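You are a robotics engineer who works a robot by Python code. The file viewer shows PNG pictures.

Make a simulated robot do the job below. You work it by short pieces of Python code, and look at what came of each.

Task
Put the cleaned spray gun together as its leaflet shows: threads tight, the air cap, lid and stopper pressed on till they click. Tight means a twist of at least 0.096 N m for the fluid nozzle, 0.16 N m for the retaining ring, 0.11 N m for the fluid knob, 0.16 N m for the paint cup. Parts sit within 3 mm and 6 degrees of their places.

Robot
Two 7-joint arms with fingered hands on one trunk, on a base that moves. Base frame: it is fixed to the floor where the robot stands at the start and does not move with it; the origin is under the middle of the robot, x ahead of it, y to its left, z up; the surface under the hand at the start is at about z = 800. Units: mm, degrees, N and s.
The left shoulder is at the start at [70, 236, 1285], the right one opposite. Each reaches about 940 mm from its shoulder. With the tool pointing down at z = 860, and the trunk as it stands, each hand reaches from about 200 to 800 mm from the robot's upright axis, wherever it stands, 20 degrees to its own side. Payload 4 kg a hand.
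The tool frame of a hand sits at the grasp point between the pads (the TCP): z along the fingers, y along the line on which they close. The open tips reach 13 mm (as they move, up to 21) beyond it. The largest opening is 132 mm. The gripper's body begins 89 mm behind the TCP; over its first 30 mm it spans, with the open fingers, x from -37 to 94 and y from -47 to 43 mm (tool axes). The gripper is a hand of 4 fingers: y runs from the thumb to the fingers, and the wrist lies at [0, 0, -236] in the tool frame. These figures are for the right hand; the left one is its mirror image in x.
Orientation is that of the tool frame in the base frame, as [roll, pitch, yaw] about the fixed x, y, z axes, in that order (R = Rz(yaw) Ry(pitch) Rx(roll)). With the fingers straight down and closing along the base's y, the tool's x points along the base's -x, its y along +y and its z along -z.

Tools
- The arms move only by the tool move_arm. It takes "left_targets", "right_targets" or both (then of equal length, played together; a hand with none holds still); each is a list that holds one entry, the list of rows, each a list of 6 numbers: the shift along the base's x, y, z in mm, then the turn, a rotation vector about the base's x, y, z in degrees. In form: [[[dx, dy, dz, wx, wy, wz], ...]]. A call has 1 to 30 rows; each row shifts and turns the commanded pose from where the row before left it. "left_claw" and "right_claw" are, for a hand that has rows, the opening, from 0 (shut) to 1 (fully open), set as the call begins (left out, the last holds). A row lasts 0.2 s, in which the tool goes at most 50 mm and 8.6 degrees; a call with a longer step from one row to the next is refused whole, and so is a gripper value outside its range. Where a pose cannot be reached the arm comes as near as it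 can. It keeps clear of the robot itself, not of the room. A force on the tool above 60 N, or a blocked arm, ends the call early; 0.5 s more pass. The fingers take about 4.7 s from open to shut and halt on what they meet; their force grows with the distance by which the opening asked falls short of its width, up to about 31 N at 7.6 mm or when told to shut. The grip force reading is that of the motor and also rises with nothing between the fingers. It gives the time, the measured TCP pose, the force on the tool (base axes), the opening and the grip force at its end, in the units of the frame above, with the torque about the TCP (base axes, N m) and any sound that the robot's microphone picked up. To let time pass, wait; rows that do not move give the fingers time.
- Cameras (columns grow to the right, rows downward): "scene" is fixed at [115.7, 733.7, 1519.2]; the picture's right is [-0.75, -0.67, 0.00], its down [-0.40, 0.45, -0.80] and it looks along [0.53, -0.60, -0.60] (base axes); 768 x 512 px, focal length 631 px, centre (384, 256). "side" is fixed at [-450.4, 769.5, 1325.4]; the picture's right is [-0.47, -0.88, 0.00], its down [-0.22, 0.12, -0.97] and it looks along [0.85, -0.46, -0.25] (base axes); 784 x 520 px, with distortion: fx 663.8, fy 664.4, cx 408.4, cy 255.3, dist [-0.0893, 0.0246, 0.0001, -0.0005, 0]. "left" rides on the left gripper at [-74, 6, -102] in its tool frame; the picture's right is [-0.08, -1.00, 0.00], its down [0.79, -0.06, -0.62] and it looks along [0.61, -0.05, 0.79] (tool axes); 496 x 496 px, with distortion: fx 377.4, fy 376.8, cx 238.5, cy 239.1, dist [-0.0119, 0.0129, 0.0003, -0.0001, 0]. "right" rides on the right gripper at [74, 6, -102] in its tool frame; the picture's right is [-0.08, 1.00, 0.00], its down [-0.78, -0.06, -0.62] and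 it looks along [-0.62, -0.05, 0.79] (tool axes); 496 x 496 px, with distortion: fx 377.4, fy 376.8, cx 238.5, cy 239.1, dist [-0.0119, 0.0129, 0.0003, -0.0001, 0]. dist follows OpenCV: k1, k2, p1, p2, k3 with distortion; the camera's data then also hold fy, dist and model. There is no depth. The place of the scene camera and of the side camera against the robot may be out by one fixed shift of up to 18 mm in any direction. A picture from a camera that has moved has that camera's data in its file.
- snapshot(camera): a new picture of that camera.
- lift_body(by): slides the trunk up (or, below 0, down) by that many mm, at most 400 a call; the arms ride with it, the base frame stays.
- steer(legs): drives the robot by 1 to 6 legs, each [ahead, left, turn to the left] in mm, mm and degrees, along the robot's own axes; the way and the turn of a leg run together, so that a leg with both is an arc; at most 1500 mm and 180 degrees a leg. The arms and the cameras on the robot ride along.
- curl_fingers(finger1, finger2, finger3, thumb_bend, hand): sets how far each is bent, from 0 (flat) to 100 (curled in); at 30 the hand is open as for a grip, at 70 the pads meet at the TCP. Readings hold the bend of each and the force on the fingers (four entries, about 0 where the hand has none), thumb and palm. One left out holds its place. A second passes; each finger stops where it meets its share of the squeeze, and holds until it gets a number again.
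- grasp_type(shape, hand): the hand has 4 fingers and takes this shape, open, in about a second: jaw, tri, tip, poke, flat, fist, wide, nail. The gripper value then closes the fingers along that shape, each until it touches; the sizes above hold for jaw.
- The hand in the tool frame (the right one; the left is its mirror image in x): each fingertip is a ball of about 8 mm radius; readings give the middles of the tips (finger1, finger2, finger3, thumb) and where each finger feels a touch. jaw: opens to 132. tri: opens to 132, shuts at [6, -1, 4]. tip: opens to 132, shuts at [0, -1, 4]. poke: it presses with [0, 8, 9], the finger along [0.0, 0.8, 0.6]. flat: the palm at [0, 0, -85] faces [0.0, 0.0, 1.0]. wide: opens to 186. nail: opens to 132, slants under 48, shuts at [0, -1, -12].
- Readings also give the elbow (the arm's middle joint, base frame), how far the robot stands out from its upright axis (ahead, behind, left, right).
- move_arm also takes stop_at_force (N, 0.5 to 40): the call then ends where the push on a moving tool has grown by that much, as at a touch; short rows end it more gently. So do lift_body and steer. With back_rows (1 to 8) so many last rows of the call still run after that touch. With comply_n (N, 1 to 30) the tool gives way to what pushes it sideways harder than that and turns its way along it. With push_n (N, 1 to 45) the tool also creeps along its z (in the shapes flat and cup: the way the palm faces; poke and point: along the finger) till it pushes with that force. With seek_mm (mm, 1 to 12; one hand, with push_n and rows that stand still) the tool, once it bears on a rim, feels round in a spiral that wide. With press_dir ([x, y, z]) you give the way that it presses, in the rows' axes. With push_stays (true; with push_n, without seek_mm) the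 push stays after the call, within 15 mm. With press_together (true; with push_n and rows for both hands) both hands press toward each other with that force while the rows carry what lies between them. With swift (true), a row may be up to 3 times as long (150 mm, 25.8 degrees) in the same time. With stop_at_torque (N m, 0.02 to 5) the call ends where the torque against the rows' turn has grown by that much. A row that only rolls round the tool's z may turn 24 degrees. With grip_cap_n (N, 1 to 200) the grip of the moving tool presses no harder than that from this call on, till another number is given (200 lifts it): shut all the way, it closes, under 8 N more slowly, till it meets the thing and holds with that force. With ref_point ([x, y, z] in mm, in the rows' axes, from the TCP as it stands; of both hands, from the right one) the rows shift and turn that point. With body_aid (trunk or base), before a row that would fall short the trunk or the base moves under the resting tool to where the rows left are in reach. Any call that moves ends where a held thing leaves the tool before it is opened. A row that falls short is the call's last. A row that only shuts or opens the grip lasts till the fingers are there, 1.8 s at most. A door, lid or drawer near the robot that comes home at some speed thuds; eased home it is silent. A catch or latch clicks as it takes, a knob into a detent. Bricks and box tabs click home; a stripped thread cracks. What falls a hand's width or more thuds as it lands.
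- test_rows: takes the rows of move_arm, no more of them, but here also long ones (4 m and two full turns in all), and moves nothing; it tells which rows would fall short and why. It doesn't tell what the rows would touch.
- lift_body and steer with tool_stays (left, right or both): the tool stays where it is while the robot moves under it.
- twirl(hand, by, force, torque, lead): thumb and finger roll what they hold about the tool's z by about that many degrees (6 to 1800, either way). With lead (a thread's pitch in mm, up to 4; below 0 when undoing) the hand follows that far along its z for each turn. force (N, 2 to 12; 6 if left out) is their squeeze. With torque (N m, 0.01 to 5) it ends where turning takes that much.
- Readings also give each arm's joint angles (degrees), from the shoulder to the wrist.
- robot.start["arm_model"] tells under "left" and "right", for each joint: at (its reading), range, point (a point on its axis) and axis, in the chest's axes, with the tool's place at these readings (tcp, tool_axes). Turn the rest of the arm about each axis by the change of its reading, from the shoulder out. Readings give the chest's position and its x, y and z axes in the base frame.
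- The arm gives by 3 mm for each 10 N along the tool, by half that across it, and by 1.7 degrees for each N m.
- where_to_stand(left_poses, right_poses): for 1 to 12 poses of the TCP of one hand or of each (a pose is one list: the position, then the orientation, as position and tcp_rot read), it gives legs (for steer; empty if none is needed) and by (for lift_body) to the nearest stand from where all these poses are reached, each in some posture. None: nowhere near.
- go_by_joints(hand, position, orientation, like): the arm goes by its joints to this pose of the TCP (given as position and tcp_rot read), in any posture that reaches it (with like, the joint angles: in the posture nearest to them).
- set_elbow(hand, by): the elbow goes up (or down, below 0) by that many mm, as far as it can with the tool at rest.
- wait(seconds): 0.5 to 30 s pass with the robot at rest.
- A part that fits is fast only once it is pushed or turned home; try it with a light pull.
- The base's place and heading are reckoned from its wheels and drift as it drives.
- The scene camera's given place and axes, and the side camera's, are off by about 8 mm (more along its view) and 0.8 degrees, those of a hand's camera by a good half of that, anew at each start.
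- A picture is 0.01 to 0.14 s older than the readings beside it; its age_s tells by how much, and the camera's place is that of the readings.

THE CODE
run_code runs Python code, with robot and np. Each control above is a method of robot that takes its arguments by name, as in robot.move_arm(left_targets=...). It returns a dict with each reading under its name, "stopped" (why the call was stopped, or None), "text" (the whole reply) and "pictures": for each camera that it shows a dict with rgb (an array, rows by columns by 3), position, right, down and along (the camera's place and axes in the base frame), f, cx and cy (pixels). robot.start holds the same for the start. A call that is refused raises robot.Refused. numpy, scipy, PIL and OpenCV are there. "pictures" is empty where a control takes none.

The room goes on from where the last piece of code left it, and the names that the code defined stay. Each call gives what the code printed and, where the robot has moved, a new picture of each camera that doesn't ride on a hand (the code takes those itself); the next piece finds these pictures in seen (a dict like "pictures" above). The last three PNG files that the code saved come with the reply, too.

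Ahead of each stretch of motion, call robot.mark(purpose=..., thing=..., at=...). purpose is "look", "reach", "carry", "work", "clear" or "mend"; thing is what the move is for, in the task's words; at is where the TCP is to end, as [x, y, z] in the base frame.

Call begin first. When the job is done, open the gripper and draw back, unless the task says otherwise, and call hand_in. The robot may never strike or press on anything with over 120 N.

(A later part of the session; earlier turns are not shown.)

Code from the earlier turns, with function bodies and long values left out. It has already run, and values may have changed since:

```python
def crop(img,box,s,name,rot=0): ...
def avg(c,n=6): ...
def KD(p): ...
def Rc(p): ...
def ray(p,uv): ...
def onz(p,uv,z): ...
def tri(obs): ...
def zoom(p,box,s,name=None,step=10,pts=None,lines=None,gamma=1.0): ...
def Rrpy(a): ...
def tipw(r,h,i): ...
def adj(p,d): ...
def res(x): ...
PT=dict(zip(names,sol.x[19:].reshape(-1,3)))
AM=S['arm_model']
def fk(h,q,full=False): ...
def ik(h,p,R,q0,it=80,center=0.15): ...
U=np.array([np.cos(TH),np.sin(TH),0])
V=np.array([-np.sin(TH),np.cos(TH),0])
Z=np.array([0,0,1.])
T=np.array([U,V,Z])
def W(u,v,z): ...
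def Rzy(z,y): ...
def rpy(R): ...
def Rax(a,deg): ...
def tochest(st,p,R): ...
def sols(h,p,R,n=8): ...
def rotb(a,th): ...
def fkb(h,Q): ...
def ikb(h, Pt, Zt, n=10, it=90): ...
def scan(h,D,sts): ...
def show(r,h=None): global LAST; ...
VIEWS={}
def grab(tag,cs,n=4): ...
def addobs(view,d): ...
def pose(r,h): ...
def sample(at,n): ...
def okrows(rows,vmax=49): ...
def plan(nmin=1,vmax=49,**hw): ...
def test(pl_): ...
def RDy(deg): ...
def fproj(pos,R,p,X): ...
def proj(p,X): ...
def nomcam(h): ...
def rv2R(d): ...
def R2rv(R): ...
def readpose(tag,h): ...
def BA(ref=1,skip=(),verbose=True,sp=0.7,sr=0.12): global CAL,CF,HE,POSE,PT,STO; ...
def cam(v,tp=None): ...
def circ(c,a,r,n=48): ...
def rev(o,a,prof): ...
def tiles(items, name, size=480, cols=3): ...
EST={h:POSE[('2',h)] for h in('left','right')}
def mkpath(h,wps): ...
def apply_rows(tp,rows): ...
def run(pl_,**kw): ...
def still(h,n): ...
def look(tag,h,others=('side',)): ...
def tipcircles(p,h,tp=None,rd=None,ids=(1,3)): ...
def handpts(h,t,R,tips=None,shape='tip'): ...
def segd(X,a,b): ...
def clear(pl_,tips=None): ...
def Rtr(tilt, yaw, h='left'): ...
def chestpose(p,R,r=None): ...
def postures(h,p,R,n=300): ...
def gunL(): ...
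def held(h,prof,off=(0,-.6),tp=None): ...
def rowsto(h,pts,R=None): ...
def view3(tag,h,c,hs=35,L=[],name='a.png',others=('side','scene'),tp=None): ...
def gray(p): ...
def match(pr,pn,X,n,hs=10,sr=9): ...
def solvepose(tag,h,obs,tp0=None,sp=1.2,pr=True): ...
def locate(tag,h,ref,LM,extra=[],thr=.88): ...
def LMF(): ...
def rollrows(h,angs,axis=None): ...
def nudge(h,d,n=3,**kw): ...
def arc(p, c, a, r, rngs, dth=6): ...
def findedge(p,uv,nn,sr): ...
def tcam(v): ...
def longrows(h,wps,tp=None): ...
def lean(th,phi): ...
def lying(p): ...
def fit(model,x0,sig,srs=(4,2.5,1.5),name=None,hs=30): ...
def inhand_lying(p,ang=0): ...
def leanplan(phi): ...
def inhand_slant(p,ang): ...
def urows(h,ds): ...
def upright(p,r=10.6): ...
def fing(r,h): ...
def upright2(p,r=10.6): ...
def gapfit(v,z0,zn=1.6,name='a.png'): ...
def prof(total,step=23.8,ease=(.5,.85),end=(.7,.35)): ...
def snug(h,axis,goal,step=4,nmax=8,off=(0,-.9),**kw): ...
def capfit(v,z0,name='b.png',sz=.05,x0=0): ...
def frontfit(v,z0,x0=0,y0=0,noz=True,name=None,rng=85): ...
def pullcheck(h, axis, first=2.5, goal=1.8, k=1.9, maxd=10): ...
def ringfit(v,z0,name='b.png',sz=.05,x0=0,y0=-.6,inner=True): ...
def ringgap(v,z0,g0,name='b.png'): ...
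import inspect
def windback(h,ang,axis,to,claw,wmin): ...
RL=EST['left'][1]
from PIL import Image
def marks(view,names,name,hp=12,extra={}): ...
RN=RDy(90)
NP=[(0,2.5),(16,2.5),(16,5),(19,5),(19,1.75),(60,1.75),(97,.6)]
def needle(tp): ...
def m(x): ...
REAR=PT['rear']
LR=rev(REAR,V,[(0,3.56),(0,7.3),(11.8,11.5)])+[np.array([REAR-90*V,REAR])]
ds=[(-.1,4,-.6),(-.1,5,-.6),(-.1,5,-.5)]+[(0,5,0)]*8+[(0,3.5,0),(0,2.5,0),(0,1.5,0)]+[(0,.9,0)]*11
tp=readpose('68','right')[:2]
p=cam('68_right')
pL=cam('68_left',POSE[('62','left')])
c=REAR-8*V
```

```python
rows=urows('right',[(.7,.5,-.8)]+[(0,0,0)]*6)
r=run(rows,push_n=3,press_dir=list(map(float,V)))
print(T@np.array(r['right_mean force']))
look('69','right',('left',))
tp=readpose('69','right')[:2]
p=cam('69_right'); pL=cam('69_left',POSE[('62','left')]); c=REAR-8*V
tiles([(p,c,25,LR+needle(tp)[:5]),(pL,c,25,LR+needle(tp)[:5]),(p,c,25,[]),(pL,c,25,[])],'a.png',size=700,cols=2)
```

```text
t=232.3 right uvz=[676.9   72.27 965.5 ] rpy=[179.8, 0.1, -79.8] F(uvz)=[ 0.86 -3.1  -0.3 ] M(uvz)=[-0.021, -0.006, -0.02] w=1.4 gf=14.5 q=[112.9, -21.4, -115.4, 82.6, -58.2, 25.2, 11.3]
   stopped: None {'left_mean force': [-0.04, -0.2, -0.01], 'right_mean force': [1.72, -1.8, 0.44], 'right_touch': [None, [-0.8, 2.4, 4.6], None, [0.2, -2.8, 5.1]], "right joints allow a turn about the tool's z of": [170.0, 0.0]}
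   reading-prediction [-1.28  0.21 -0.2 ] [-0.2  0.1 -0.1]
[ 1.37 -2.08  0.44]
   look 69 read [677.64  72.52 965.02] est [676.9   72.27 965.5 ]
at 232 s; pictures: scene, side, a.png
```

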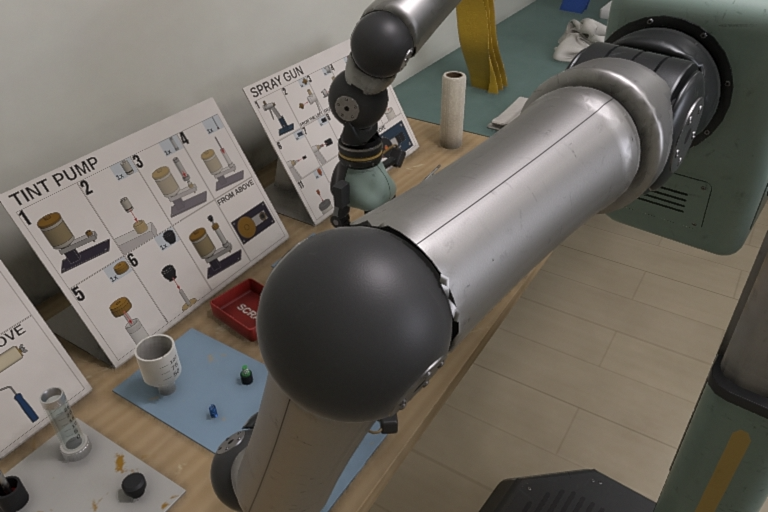

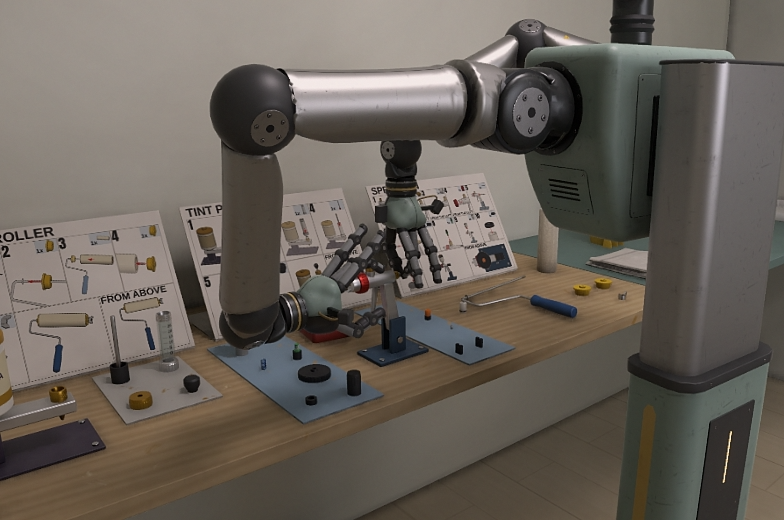

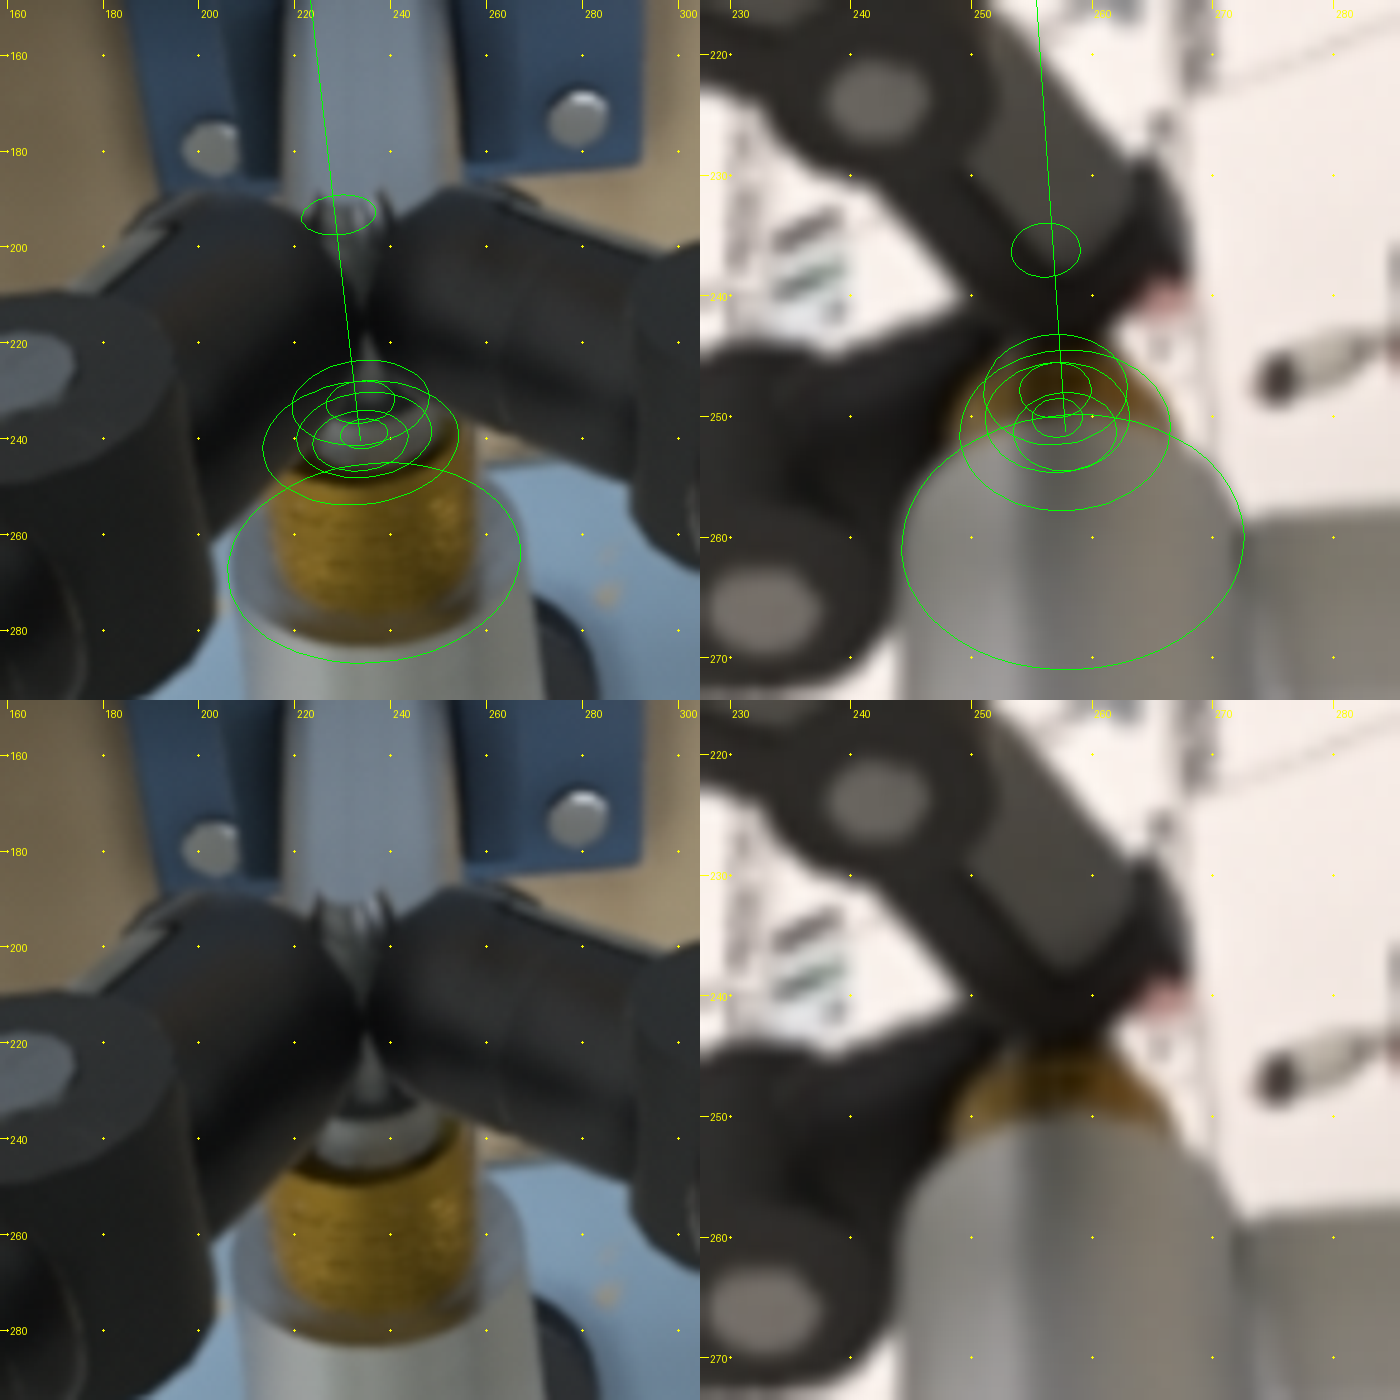

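```python
PRW=W(765,-95,1060)
robot.mark(purpose='clear',thing='needle',at=list(map(float,PRW)))
r=run(still('right',3),right_claw=0.2)
look('70','right',('left','side'))
ps=cam('70_side')
for uv in [(104,444),(75,420),(0,468),(59,392),(167,368),(120,380)]: print(uv,T@onz(ps,uv,805).ravel())
for z in (900,950,1000,1050): print(z,proj(ps,W(690,790,z)))
print({k:v for k,v in LAST.items() if 'base' in k or 'stand' in k or 'chest' in k or 'trunk' in k})
pl=plan(nmin=8,right=[(W(678,45,985),RN),(W(715,-20,1035),RN),(PRW,RN)],left=[(W(575,230,1040),rv2R(U*45)@RL),(W(620,235,1100),RDy(180))]); test(pl); clear(pl)
print(T@rv2R(U*90)@RL,T@RDy(180))
Image.fromarray(VIEWS['0_side']['rgb']).save('a.png')
```

```text
t=234.4 right uvz=[677.92  74.02 964.8 ] rpy=[179.8, 0.2, -79.8] F(uvz)=[ 0.2  -0.04 -0.8 ] M(uvz)=[0.026, -0.025, 0.01] w=26.9 gf=0.0 q=[112.9, -21.4, -115.4, 82.6, -58.2, 25.2, 11.3]
   stopped: None {'left_mean force': [-0.02, 0.26, -0.16], 'right_mean force': [0.48, -0.66, 0.35], "right joints allow a turn about the tool's z of": [170.0, 0.0]}
   reading-prediction [ 1.03  1.75 -0.7 ] [ 0.1  0.  -0. ]
   look 70 read [678.48  74.35 964.78] est [677.    72.45 965.43]
(104, 444) [661.82 651.98 805.  ]
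(75, 420) [768.06 670.17 805.  ]
(0, 468) [682.83 790.77 805.  ]
(59, 392) [894.17 669.59 805.  ]
(167, 368) [878.11 480.7  805.  ]
(120, 380) [878.61 567.9  805.  ]
900 [[-12.42 405.18]]
950 [[-18.97 371.9 ]]
1000 [[-25.55 337.56]]
1050 [[-32.14 302.16]]
{'trunk travel left (down, up)': [-764.0, 176.0], 'stands out': [485.0, 288.0, 647.0, 307.0], 'chest position': [256.4, -26.2, 1284.6], 'chest axes': [[0.9961, 0.0882, -0.0024], [-0.0882, 0.9961, -0.0028], [0.0021, 0.003, 1.0]]}
rows 13 every row is in reach
left fingertips at the last pose, as now bent (base frame): [[564.0, 240.0, 1109.0], [575.0, 304.0, 1095.0], [610.0, 244.0, 1112.0], [562.0, 380.0, 1096.0]]
right fingertips at the last pose, as now bent (base frame): [[675.0, 4.0, 1070.0], [749.0, 41.0, 1055.0], [667.0, 49.0, 1070.0], [792.0, 48.0, 1057.0]]
right clearance {'barrel': (15, 0), 'grip': (29, 0)}
left clearance {}
[[ 1.   -0.01  0.01]
 [-0.01 -1.   -0.  ]
 [ 0.01  0.   -1.  ]] [[ 1. -0.  0.]
 [-0. -1.  0.]
 [ 0.  0. -1.]]
at 234 s; pictures: scene, side, a.png
```

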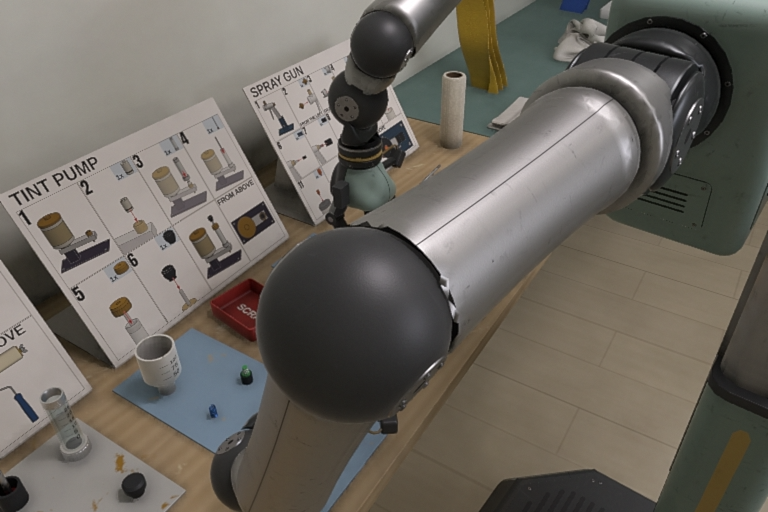

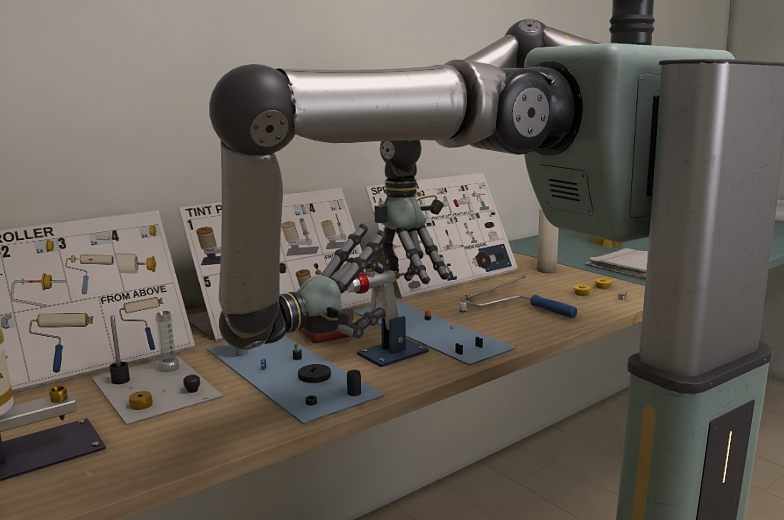

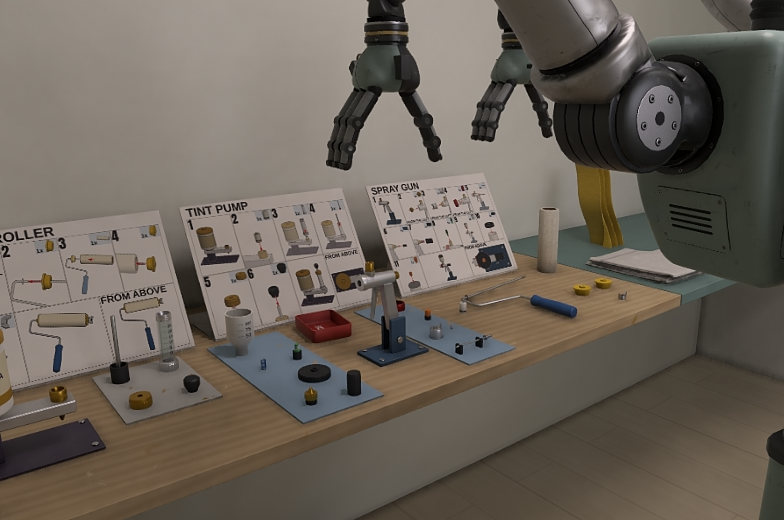

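```python
r=run(pl,left_claw=0.25)
look('71','right',('left','side','scene'))
p=cam('71_right'); NS=rev(REAR-19*V,V,NP[:4])
tiles([(cam('70_right'),REAR-5*V,25,[]),(p,REAR-5*V,25,NS),(cam('71_scene'),REAR-5*V,40,NS),(cam('71_side'),REAR-5*V,40,NS)],'a.png',size=700,cols=2)
Image.fromarray(np.hstack([VIEWS['71_right']['rgb'],VIEWS['71_left']['rgb']])).resize((1488,744),Image.LANCZOS).save('b.png')
print(LAST['text'][:1500])
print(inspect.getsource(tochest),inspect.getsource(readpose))
```

```text
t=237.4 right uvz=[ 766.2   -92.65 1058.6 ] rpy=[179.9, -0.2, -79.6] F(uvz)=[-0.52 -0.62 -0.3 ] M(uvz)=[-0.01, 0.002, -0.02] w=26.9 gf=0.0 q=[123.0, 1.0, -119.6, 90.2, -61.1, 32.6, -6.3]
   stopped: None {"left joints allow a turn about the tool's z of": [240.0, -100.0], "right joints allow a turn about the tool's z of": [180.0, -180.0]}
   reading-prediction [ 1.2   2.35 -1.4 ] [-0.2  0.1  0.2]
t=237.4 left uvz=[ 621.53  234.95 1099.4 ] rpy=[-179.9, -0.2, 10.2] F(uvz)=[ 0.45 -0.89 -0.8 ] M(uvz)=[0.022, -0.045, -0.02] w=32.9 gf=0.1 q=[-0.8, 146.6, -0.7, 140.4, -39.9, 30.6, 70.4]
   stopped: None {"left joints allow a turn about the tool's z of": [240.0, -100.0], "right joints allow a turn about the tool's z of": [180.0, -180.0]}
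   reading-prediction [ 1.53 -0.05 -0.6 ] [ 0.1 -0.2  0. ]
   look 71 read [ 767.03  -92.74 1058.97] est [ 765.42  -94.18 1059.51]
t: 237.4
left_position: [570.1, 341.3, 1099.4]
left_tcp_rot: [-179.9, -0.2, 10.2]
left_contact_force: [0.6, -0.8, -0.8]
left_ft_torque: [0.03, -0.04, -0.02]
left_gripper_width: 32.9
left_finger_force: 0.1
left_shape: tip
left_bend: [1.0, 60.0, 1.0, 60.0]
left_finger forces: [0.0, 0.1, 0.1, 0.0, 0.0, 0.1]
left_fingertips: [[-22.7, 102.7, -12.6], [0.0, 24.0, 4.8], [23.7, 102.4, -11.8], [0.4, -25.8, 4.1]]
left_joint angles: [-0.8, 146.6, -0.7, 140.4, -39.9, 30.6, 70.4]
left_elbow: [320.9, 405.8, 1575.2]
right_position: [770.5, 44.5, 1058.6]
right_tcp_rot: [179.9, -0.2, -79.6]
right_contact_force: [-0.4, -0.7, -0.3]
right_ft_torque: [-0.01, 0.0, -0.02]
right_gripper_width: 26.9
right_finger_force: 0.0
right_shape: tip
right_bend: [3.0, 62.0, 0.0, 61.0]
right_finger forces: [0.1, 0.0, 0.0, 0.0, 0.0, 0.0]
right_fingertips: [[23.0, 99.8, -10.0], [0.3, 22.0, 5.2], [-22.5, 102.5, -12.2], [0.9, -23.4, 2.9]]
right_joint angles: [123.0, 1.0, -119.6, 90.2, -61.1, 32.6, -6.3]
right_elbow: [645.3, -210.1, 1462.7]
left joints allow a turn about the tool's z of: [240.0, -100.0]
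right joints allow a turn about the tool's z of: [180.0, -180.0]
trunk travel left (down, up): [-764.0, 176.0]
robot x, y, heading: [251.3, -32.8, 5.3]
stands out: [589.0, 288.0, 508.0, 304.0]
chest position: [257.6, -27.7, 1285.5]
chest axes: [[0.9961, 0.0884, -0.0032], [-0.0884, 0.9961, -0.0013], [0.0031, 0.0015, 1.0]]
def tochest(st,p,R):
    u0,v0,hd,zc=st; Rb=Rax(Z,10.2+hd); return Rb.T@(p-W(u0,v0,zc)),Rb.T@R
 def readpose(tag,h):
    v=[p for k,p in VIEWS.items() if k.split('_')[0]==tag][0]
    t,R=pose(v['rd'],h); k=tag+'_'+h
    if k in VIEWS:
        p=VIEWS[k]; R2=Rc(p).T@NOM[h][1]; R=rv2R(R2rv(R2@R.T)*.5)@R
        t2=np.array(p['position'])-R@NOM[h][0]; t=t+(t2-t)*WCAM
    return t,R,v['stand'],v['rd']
at 237 s; pictures: scene, side, a.png, b.png
```

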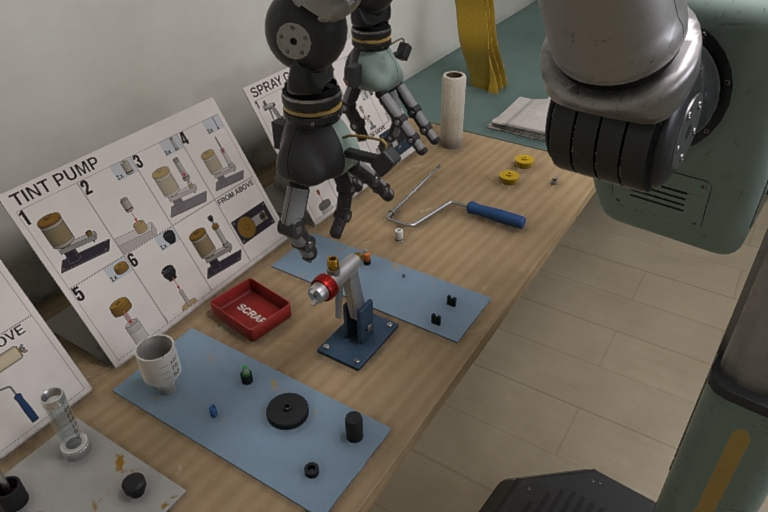

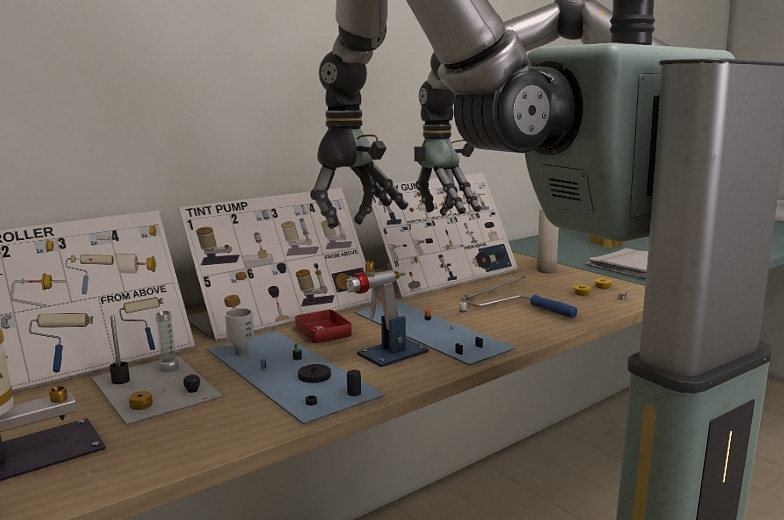

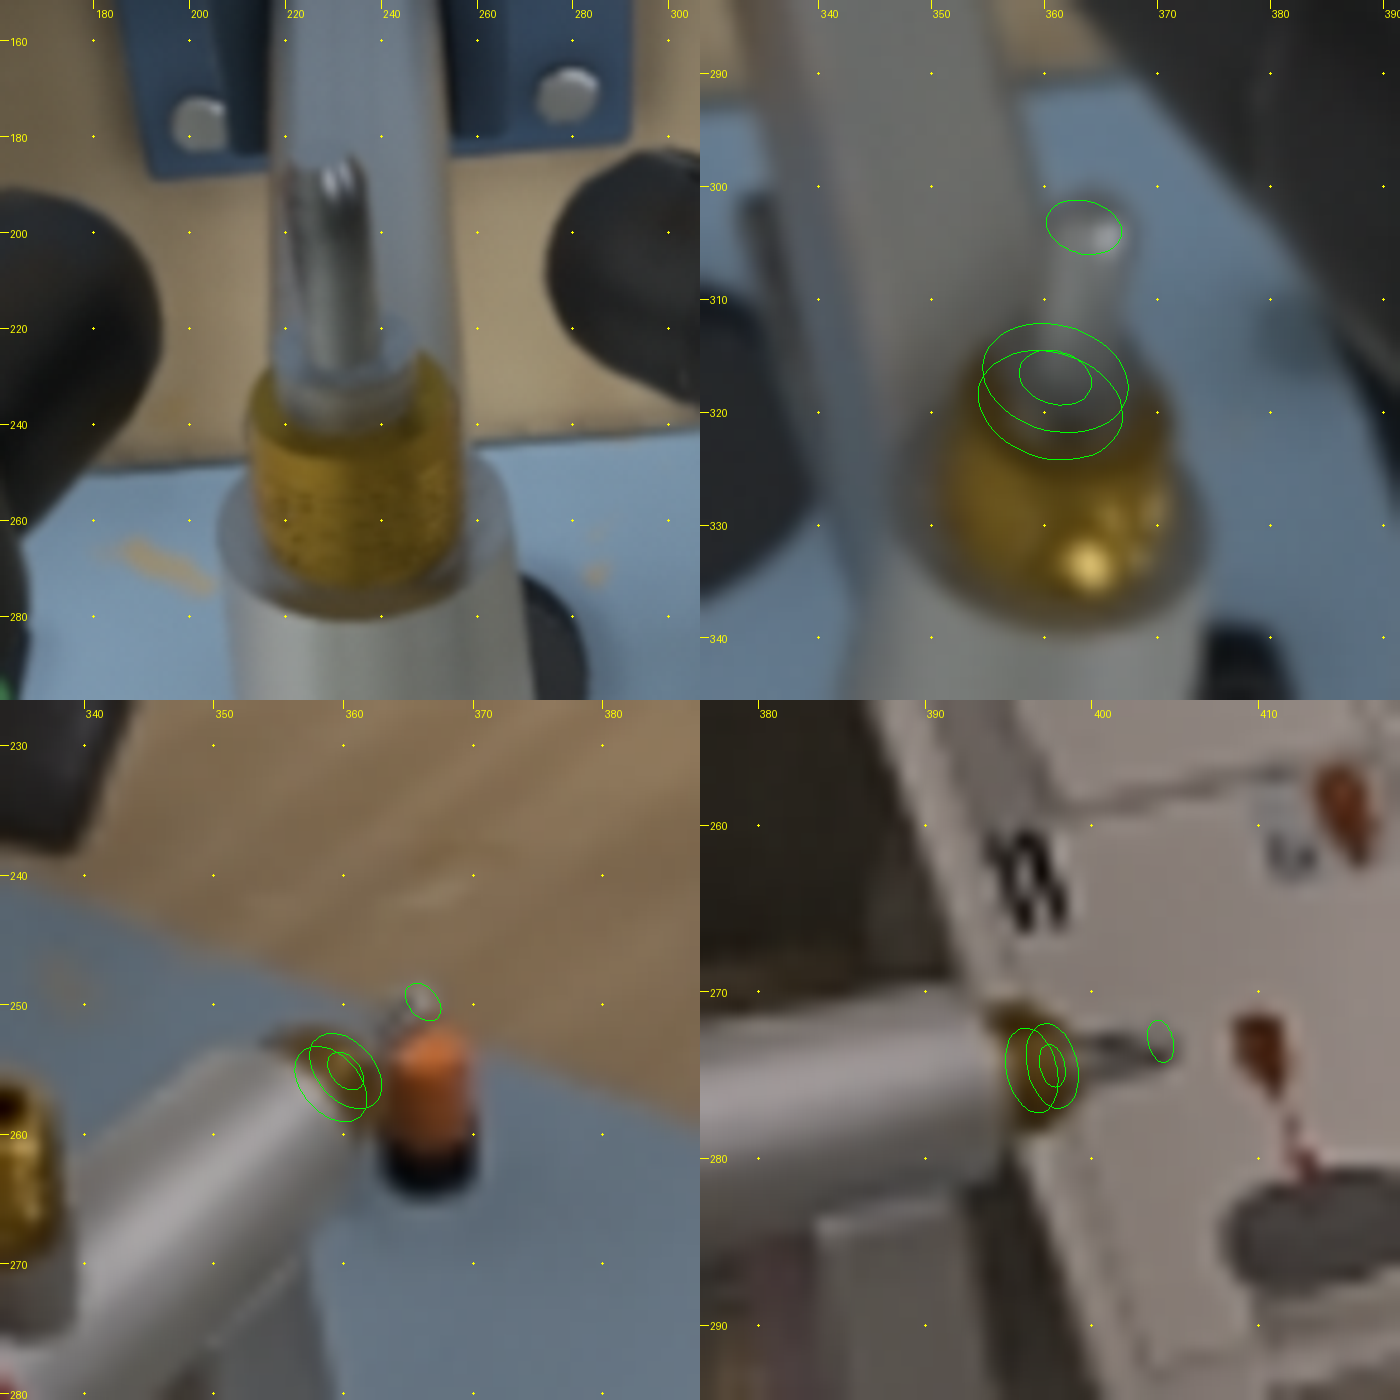

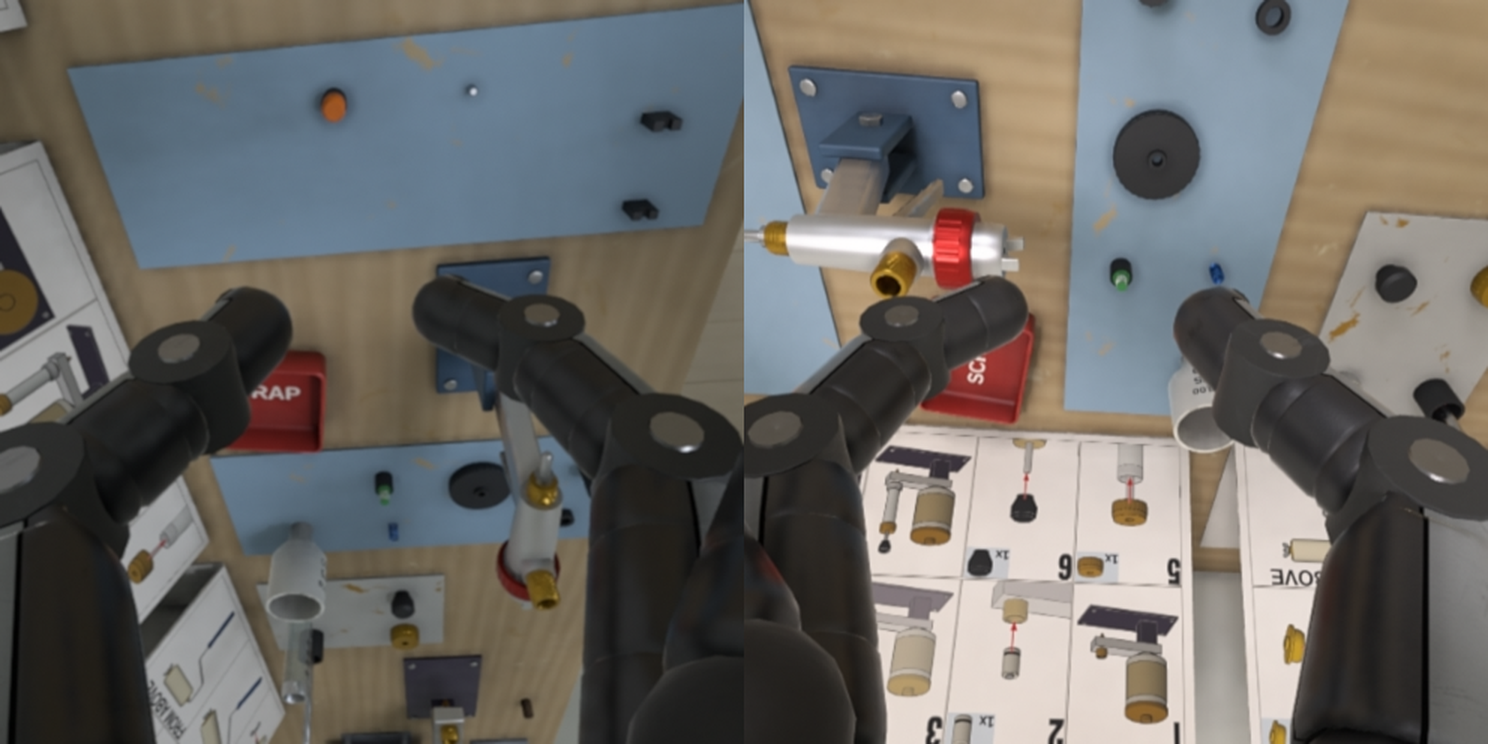

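```python
marks('71_left',['s_nr','s_nl','s_fl','lm_fr','lid','filter','spring','gm','inlet','rear'],'a.png',hp=14)
marks('71_right',['rm_fr','rm_fl','rm_nl','s_nr','s_fl','stopper','filter','spring','lid','lm_fl','cup','gm'],'b.png',hp=14)
p=cam('71_left'); zoom(p,(0,120,200,215),7,'c.png',lines=[proj(p,l) for l in NS+rev(PT['inlet'],-Z,[(0,8),(0,5.3),(17,8)])])
```

```text
s_nr [41.4 58.2]
s_nl [142.4  65.9]
s_fl [146.7 123.7]
lm_fr [212.7 273.3]
lid [274.4 106.8]
filter [250.8 190.8]
spring [315.1 186.2]
gm [414.7 140.9]
inlet [ 94.8 190.6]
rear [ 18.  157.9]
rm_fr [42.4 45.3]
rm_fl [ 91.6 178.8]
rm_nl [466.3 150.2]
s_nr [355.2 184.9]
s_fl [298.7 256.5]
stopper [220.7  72.9]
filter [254.9 334.4]
spring [260.9 359.3]
lid [319.3 329. ]
lm_fl [161.5 369.9]
cup [195.4 404.9]
gm [294.5 383. ]
at 237 s; pictures: a.png, b.png, c.png
```

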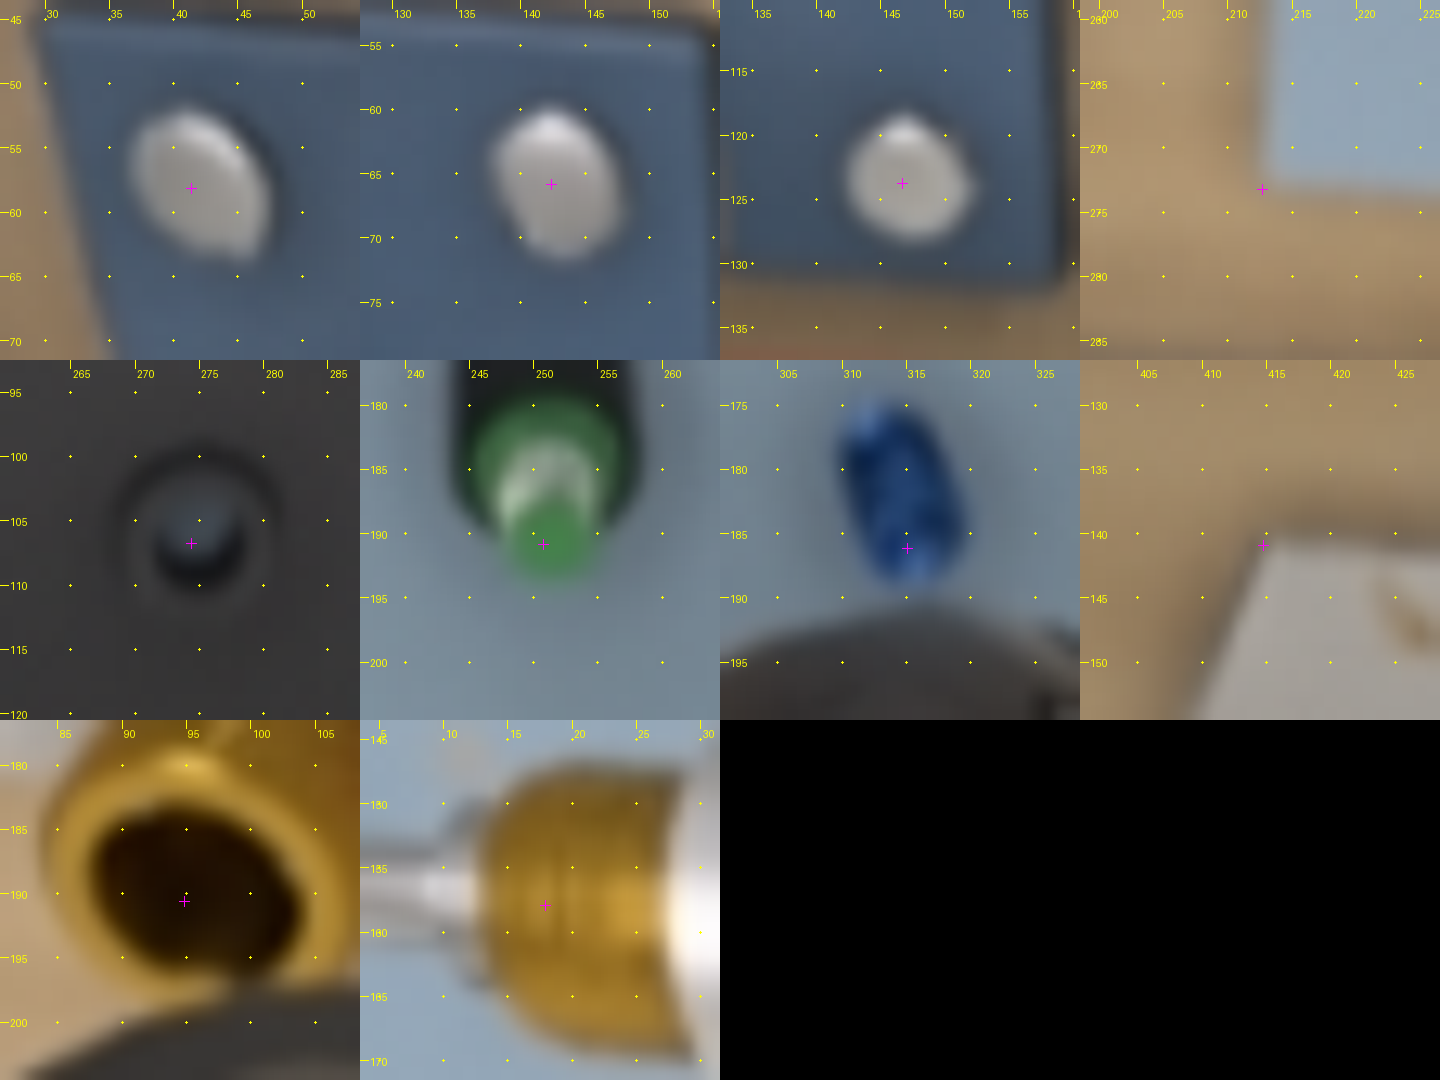

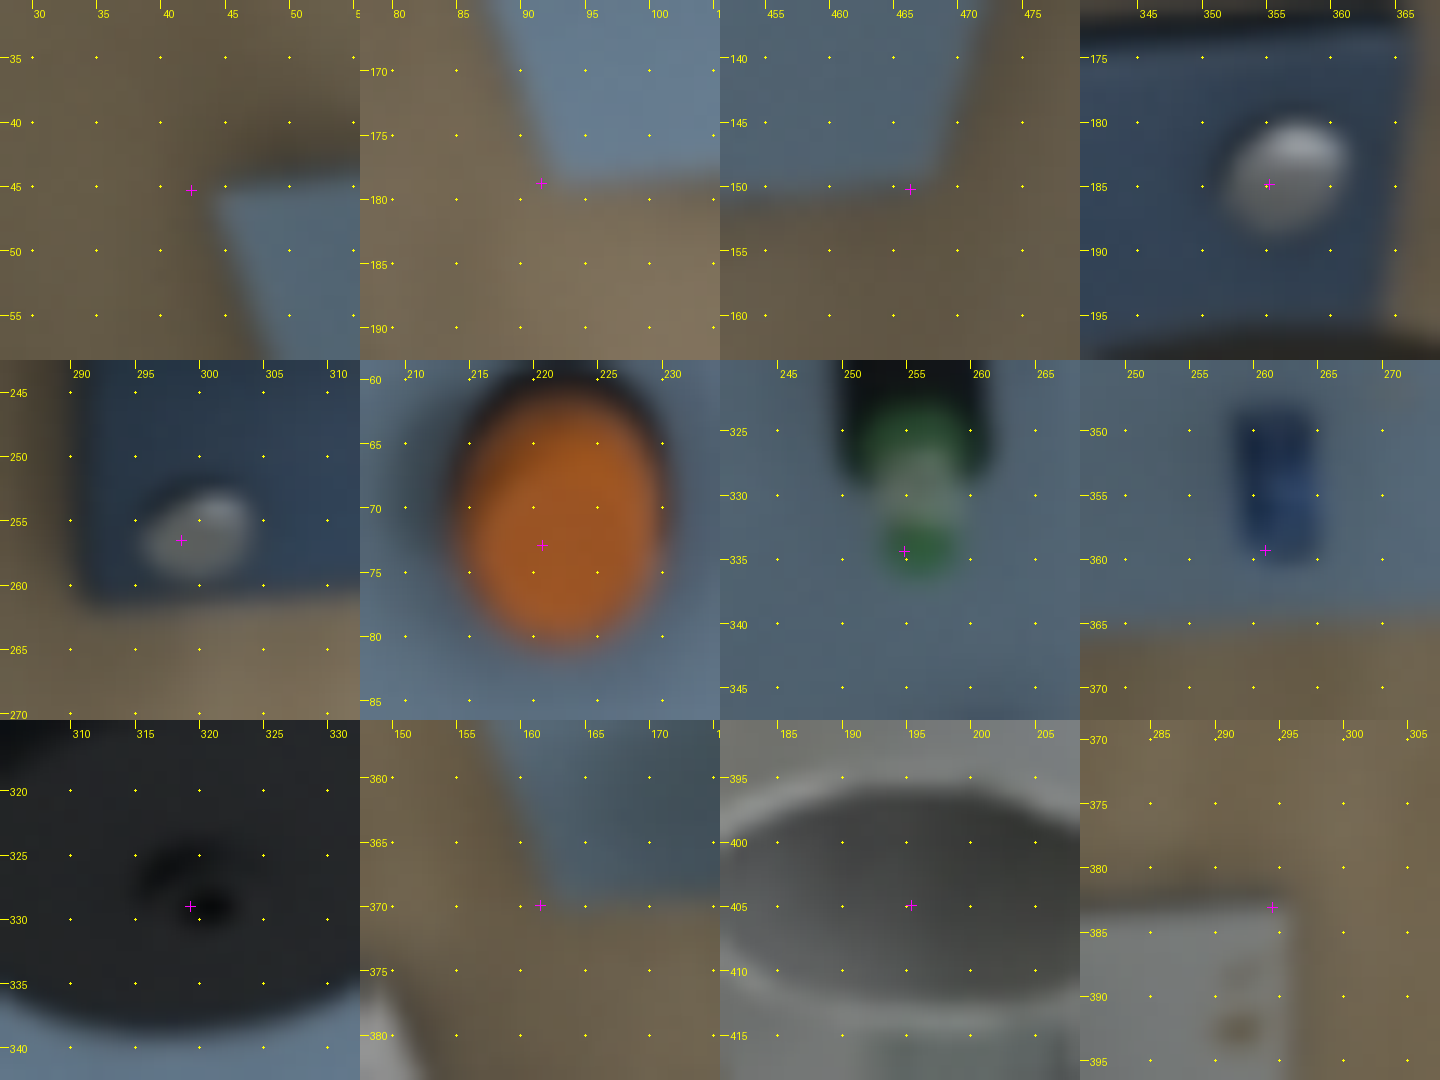

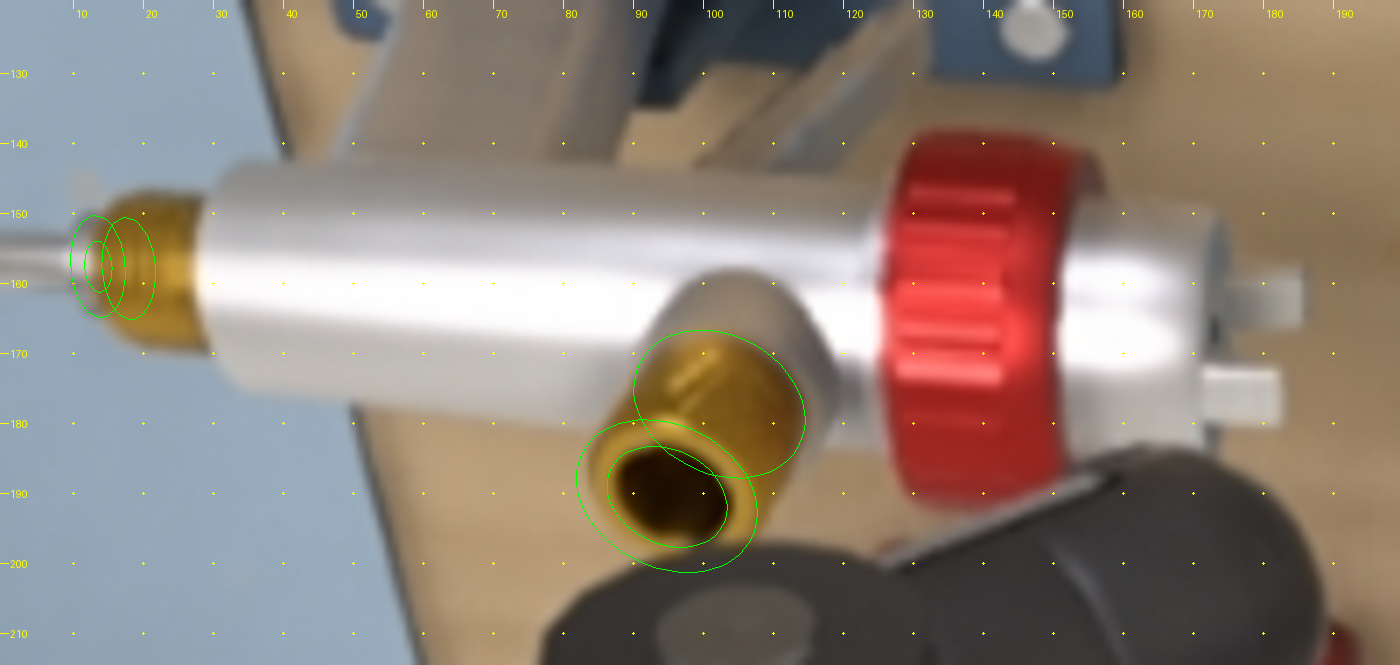

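```python
addobs('71_left',dict(s_nr=(41.9,58.2),s_nl=(142.7,66.0),s_fl=(147.1,123.6),lm_fr=(212.8,273.3),lid=(275.0,106.9),filter=(251.4,190.6),spring=(315.6,185.6),gm=(414.8,140.4),inlet=(95.7,190.2)))
addobs('71_right',dict(rm_fr=(43.6,45.4),rm_fl=(92.9,179.2),rm_nl=(467.8,149.9),s_nr=(356.5,184.7),s_fl=(299.8,256.3),stopper=(222.2,73.3),filter=(255.9,334.2),spring=(262.2,358.6),lid=(320.3,328.9),lm_fl=(162.9,370.1),gm=(295.8,382.8)))
BA(verbose=False); REAR=PT['rear']
print({n:(T@PT[n]).round(1).tolist() for n in ['rear','front','inlet','spring','knob','filter','cup','lid','stopper']})
DR={'spring':(W(763,336,820),RN),'knob':(W(574,260,838),RN),'knobup':(W(574,240,930),RN),'rear':(W(679,60,960),Rtr(90,90,'right')),'rear0':(W(679,10,960),Rtr(90,90,'right')),'stop':(W(780,-78,825),RN),'top':(W(679,149,1095),RN),'filter':(W(769,262,833),RN),'lid':(W(677,278,818),RN),'cup':(W(858,338,885),RN)}
DL={'filter':(W(769,262,833),RN),'cup':(W(858,338,885),RN),'lid':(W(677,278,818),RN),'inlet':(W(679,149,1010),RN),'top':(W(679,149,1080),RN),'top2':(W(679,149,1120),RN)}
sts=[(210,290,5,1285),(235,290,5,1285),(235,250,5,1285),(235,220,5,1285),(235,250,0,1285),(235,200,10,1285),(235,150,10,1285),(235,290,0,1285)]
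np.set_printoptions(linewidth=200)
print(list(DR),list(DL))
mr,Qr=scan('right',DR,sts); ml,Ql=scan('left',DL,sts)
for s,a,b in zip(sts,mr,ml): print(s,a.round(0),b.round(0))
print(AM['right']['range'],AM['left']['range'])
```

```text
{'rear': [679.4, 85.0, 959.9], 'front': [679.0, 172.6, 960.3], 'inlet': [679.1, 149.0, 996.6], 'spring': [763.0, 336.3, 823.4], 'knob': [574.4, 259.5, 842.7], 'filter': [769.0, 262.0, 833.8], 'cup': [858.1, 338.0, 890.2], 'lid': [677.3, 277.6, 818.8], 'stopper': [779.9, -78.4, 825.3]}
['spring', 'knob', 'knobup', 'rear', 'rear0', 'stop', 'top', 'filter', 'lid', 'cup'] ['filter', 'cup', 'lid', 'inlet', 'top', 'top2']
(210, 290, 5, 1285) [22. 24. 15. 45. 36. 22. 19. 23. 24. 12.] [12.  9. 21.  2.  3.  3.]
(235, 290, 5, 1285) [23. 22. 11. 46. 38. 21.  3. 24. 24. 17.] [  14.   16.   21.    4. -177.    4.]
(235, 250, 5, 1285) [19. 24. 16. 48. 44. 21. -7. 23. 24.  9.] [20.  6. 24. 10. 11. 11.]
(235, 220, 5, 1285) [  14.  -17. -147.   46.   47.   22.   23.   23.   23.    4.] [23. 21. 24. 14. 15. 16.]
(235, 250, 0, 1285) [12. 23. 20. 50. 43. 22. 23.  6. 23.  2.] [23. 21. 24. 16. 16. 17.]
(235, 200, 10, 1285) [18. 24. 19. 44. 48. 21. 21. 23. 24.  8.] [  21.   19.   24.   12.   13. -258.]
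(235, 150, 10, 1285) [  8.  20.  23.  39.  43.  22. -55.  22.  21.   1.] [23. 20. 24. 19. 20. 20.]
(235, 290, 0, 1285) [18. 24. 15. 44. 37. 22. 21. 23.  3.  7.] [ 7. 21. 24. 10. 10.  9.]
[[-66.0, 170.0], [-23.0, 147.0], [-147.0, 147.0], [2.0, 144.0], [-84.0, 84.0], [-115.0, 115.0], [-172.0, 172.0]] [[-66.0, 170.0], [-23.0, 147.0], [-147.0, 147.0], [2.0, 144.0], [-84.0, 84.0], [-115.0, 115.0], [-172.0, 172.0]]
at 237 s; pictures: none, as the robot has not moved
```

```python
def equiv(st,p,R):
    x,y,hd=LAST['robot x, y, heading']; Rd=Rax(Z,hd-(10.2+st[2]))
    return Rd@(p-W(st[0],st[1],0))+np.r_[x,y,0],Rd@R
def lrows(h,wps):
    t,R=EST[h]; rows=[]
    for p,R2 in wps:
        rows.append(list(map(float,np.r_[p-t,R2rv(R2@R.T)]))); t,R=p,R2
    return {h+'_targets':[rows]}
def RT(t,y=90): return Rtr(t,y,'right')
seqR=[(W(763,336,880),RN),(W(763,336,820),RN),(W(763,330,900),RN),(W(720,200,1060),RT(20)),(W(690,40,1040),RT(60)),(W(679,20,960),RT(90)),(W(679,60,960),RT(90)),(W(660,10,980),RT(85)),(W(580,100,1000),RT(30)),(W(574,260,900),RN),(W(574,260,838),RN),(W(574,250,900),RN),(W(580,100,980),RT(30)),(W(679,20,960),RT(90)),(W(679,65,960),RT(90)),(W(690,10,960),RT(80)),(W(780,-78,880),RN),(W(780,-78,825),RN),(W(740,0,1050),RN),(W(679,149,1120),RN),(W(679,149,1090),RN)]
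R18=RDy(180)
seqL=[(W(769,262,900),R18),(W(769,262,833),R18),(W(740,230,1000),R18),(W(679,149,1050),R18),(W(679,149,1010),R18),(W(700,170,1060),R18),(W(858,338,950),R18),(W(858,338,885),R18),(W(780,260,1050),R18),(W(679,149,1100),R18),(W(679,149,1065),R18),(W(679,160,1120),R18),(W(677,278,1000),RDy(90)),(W(677,278,818),RDy(90)),(W(677,260,1080),RDy(90)),(W(679,149,1110),RDy(90)),(W(679,149,1080),RDy(90))]
for st in [(225,250,2),(225,280,3),(235,220,5)]:
    print(st)
    for h,s in (('right',seqR),('left',seqL)):
        print('  ',h,robot.test_rows(**lrows(h,[equiv(st,*w) for w in s]))['text'][:700])
```

```text
(225, 250, 2)
   right every row is in reach
right fingertips at the last pose, as now bent (base frame): [[611.0, -135.0, 1100.0], [689.0, -108.0, 1085.0], [606.0, -89.0, 1102.0], [733.0, -105.0, 1087.0]]
   left left hand would fall short: row 1, 2, 3, 4, 5, 6, 7, 8, 9, 10, 11, 12, 13, 14, 15, 16, 17 (row 1: joint 1, 2 at its end (1 is at the shoulder); short by 206.0 mm and 3.0 degrees; the last pose is in reach with the trunk moved by 150.0 mm; with body_aid the robot looks for a place from which the rows are in reach)
left fingertips at the last pose, as now bent (base frame): [[606.0, -90.0, 1093.0], [686.0, -109.0, 1075.0], [610.0, -136.0, 1092.0], [736.0, -106.0, 1076.0]]
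(225, 280, 3)
   right every row is in reach
right fingertips at the last pose, as now bent (base frame): [[610.0, -171.0, 1100.0], [689.0, -145.0, 1085.0], [606.0, -125.0, 1102.0], [733.0, -143.0, 1087.0]]
   left left hand would fall short: row 1, 2, 3, 4, 5, 6, 7, 8, 9, 10, 11, 12, 13, 14, 15, 16, 17 (row 1: joint 1, 2 at its end (1 is at the shoulder); short by 240.0 mm and 4.0 degrees; the last pose is in reach with the trunk moved by 150.0 mm; with body_aid the robot looks for a place from which the rows are in reach)
left fingertips at the last pose, as now bent (base frame): [[606.0, -127.0, 1093.0], [686.0, -146.0, 1075.0], [609.0, -173.0, 1092.0], [736.0, -145.0, 1076.0]]
(235, 220, 5)
   right right hand would fall short: row 9, 10, 13 (row 9: joint 4 at its end (1 is at the shoulder); short by 13.0 mm and 6.0 degrees; another posture of the arm reaches the last pose; with body_aid the robot looks for a place from which the rows are in reach)
right fingertips at the last pose, as now bent (base frame): [[595.0, -124.0, 1100.0], [674.0, -100.0, 1085.0], [592.0, -78.0, 1102.0], [718.0, -100.0, 1087.0]]
   left left hand would fall short: row 1, 2, 3, 4, 5, 6, 7, 8, 9, 10, 11, 12, 13, 14, 15, 16, 17 (row 1: joint 1, 2 at its end (1 is at the shoulder); short by 201.0 mm and 4.0 degrees; the last pose is in reach with the trunk moved by 150.0 mm; with body_aid the robot looks for a place from which the rows are in reach)
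left fingertips at the last pose, as now bent (base frame): [[592.0, -79.0, 1093.0], [671.0, -102.0, 1075.0], [593.0, -125.0, 1092.0], [721.0, -101.0, 1076.0]]
at 237 s; pictures: scene, side
```

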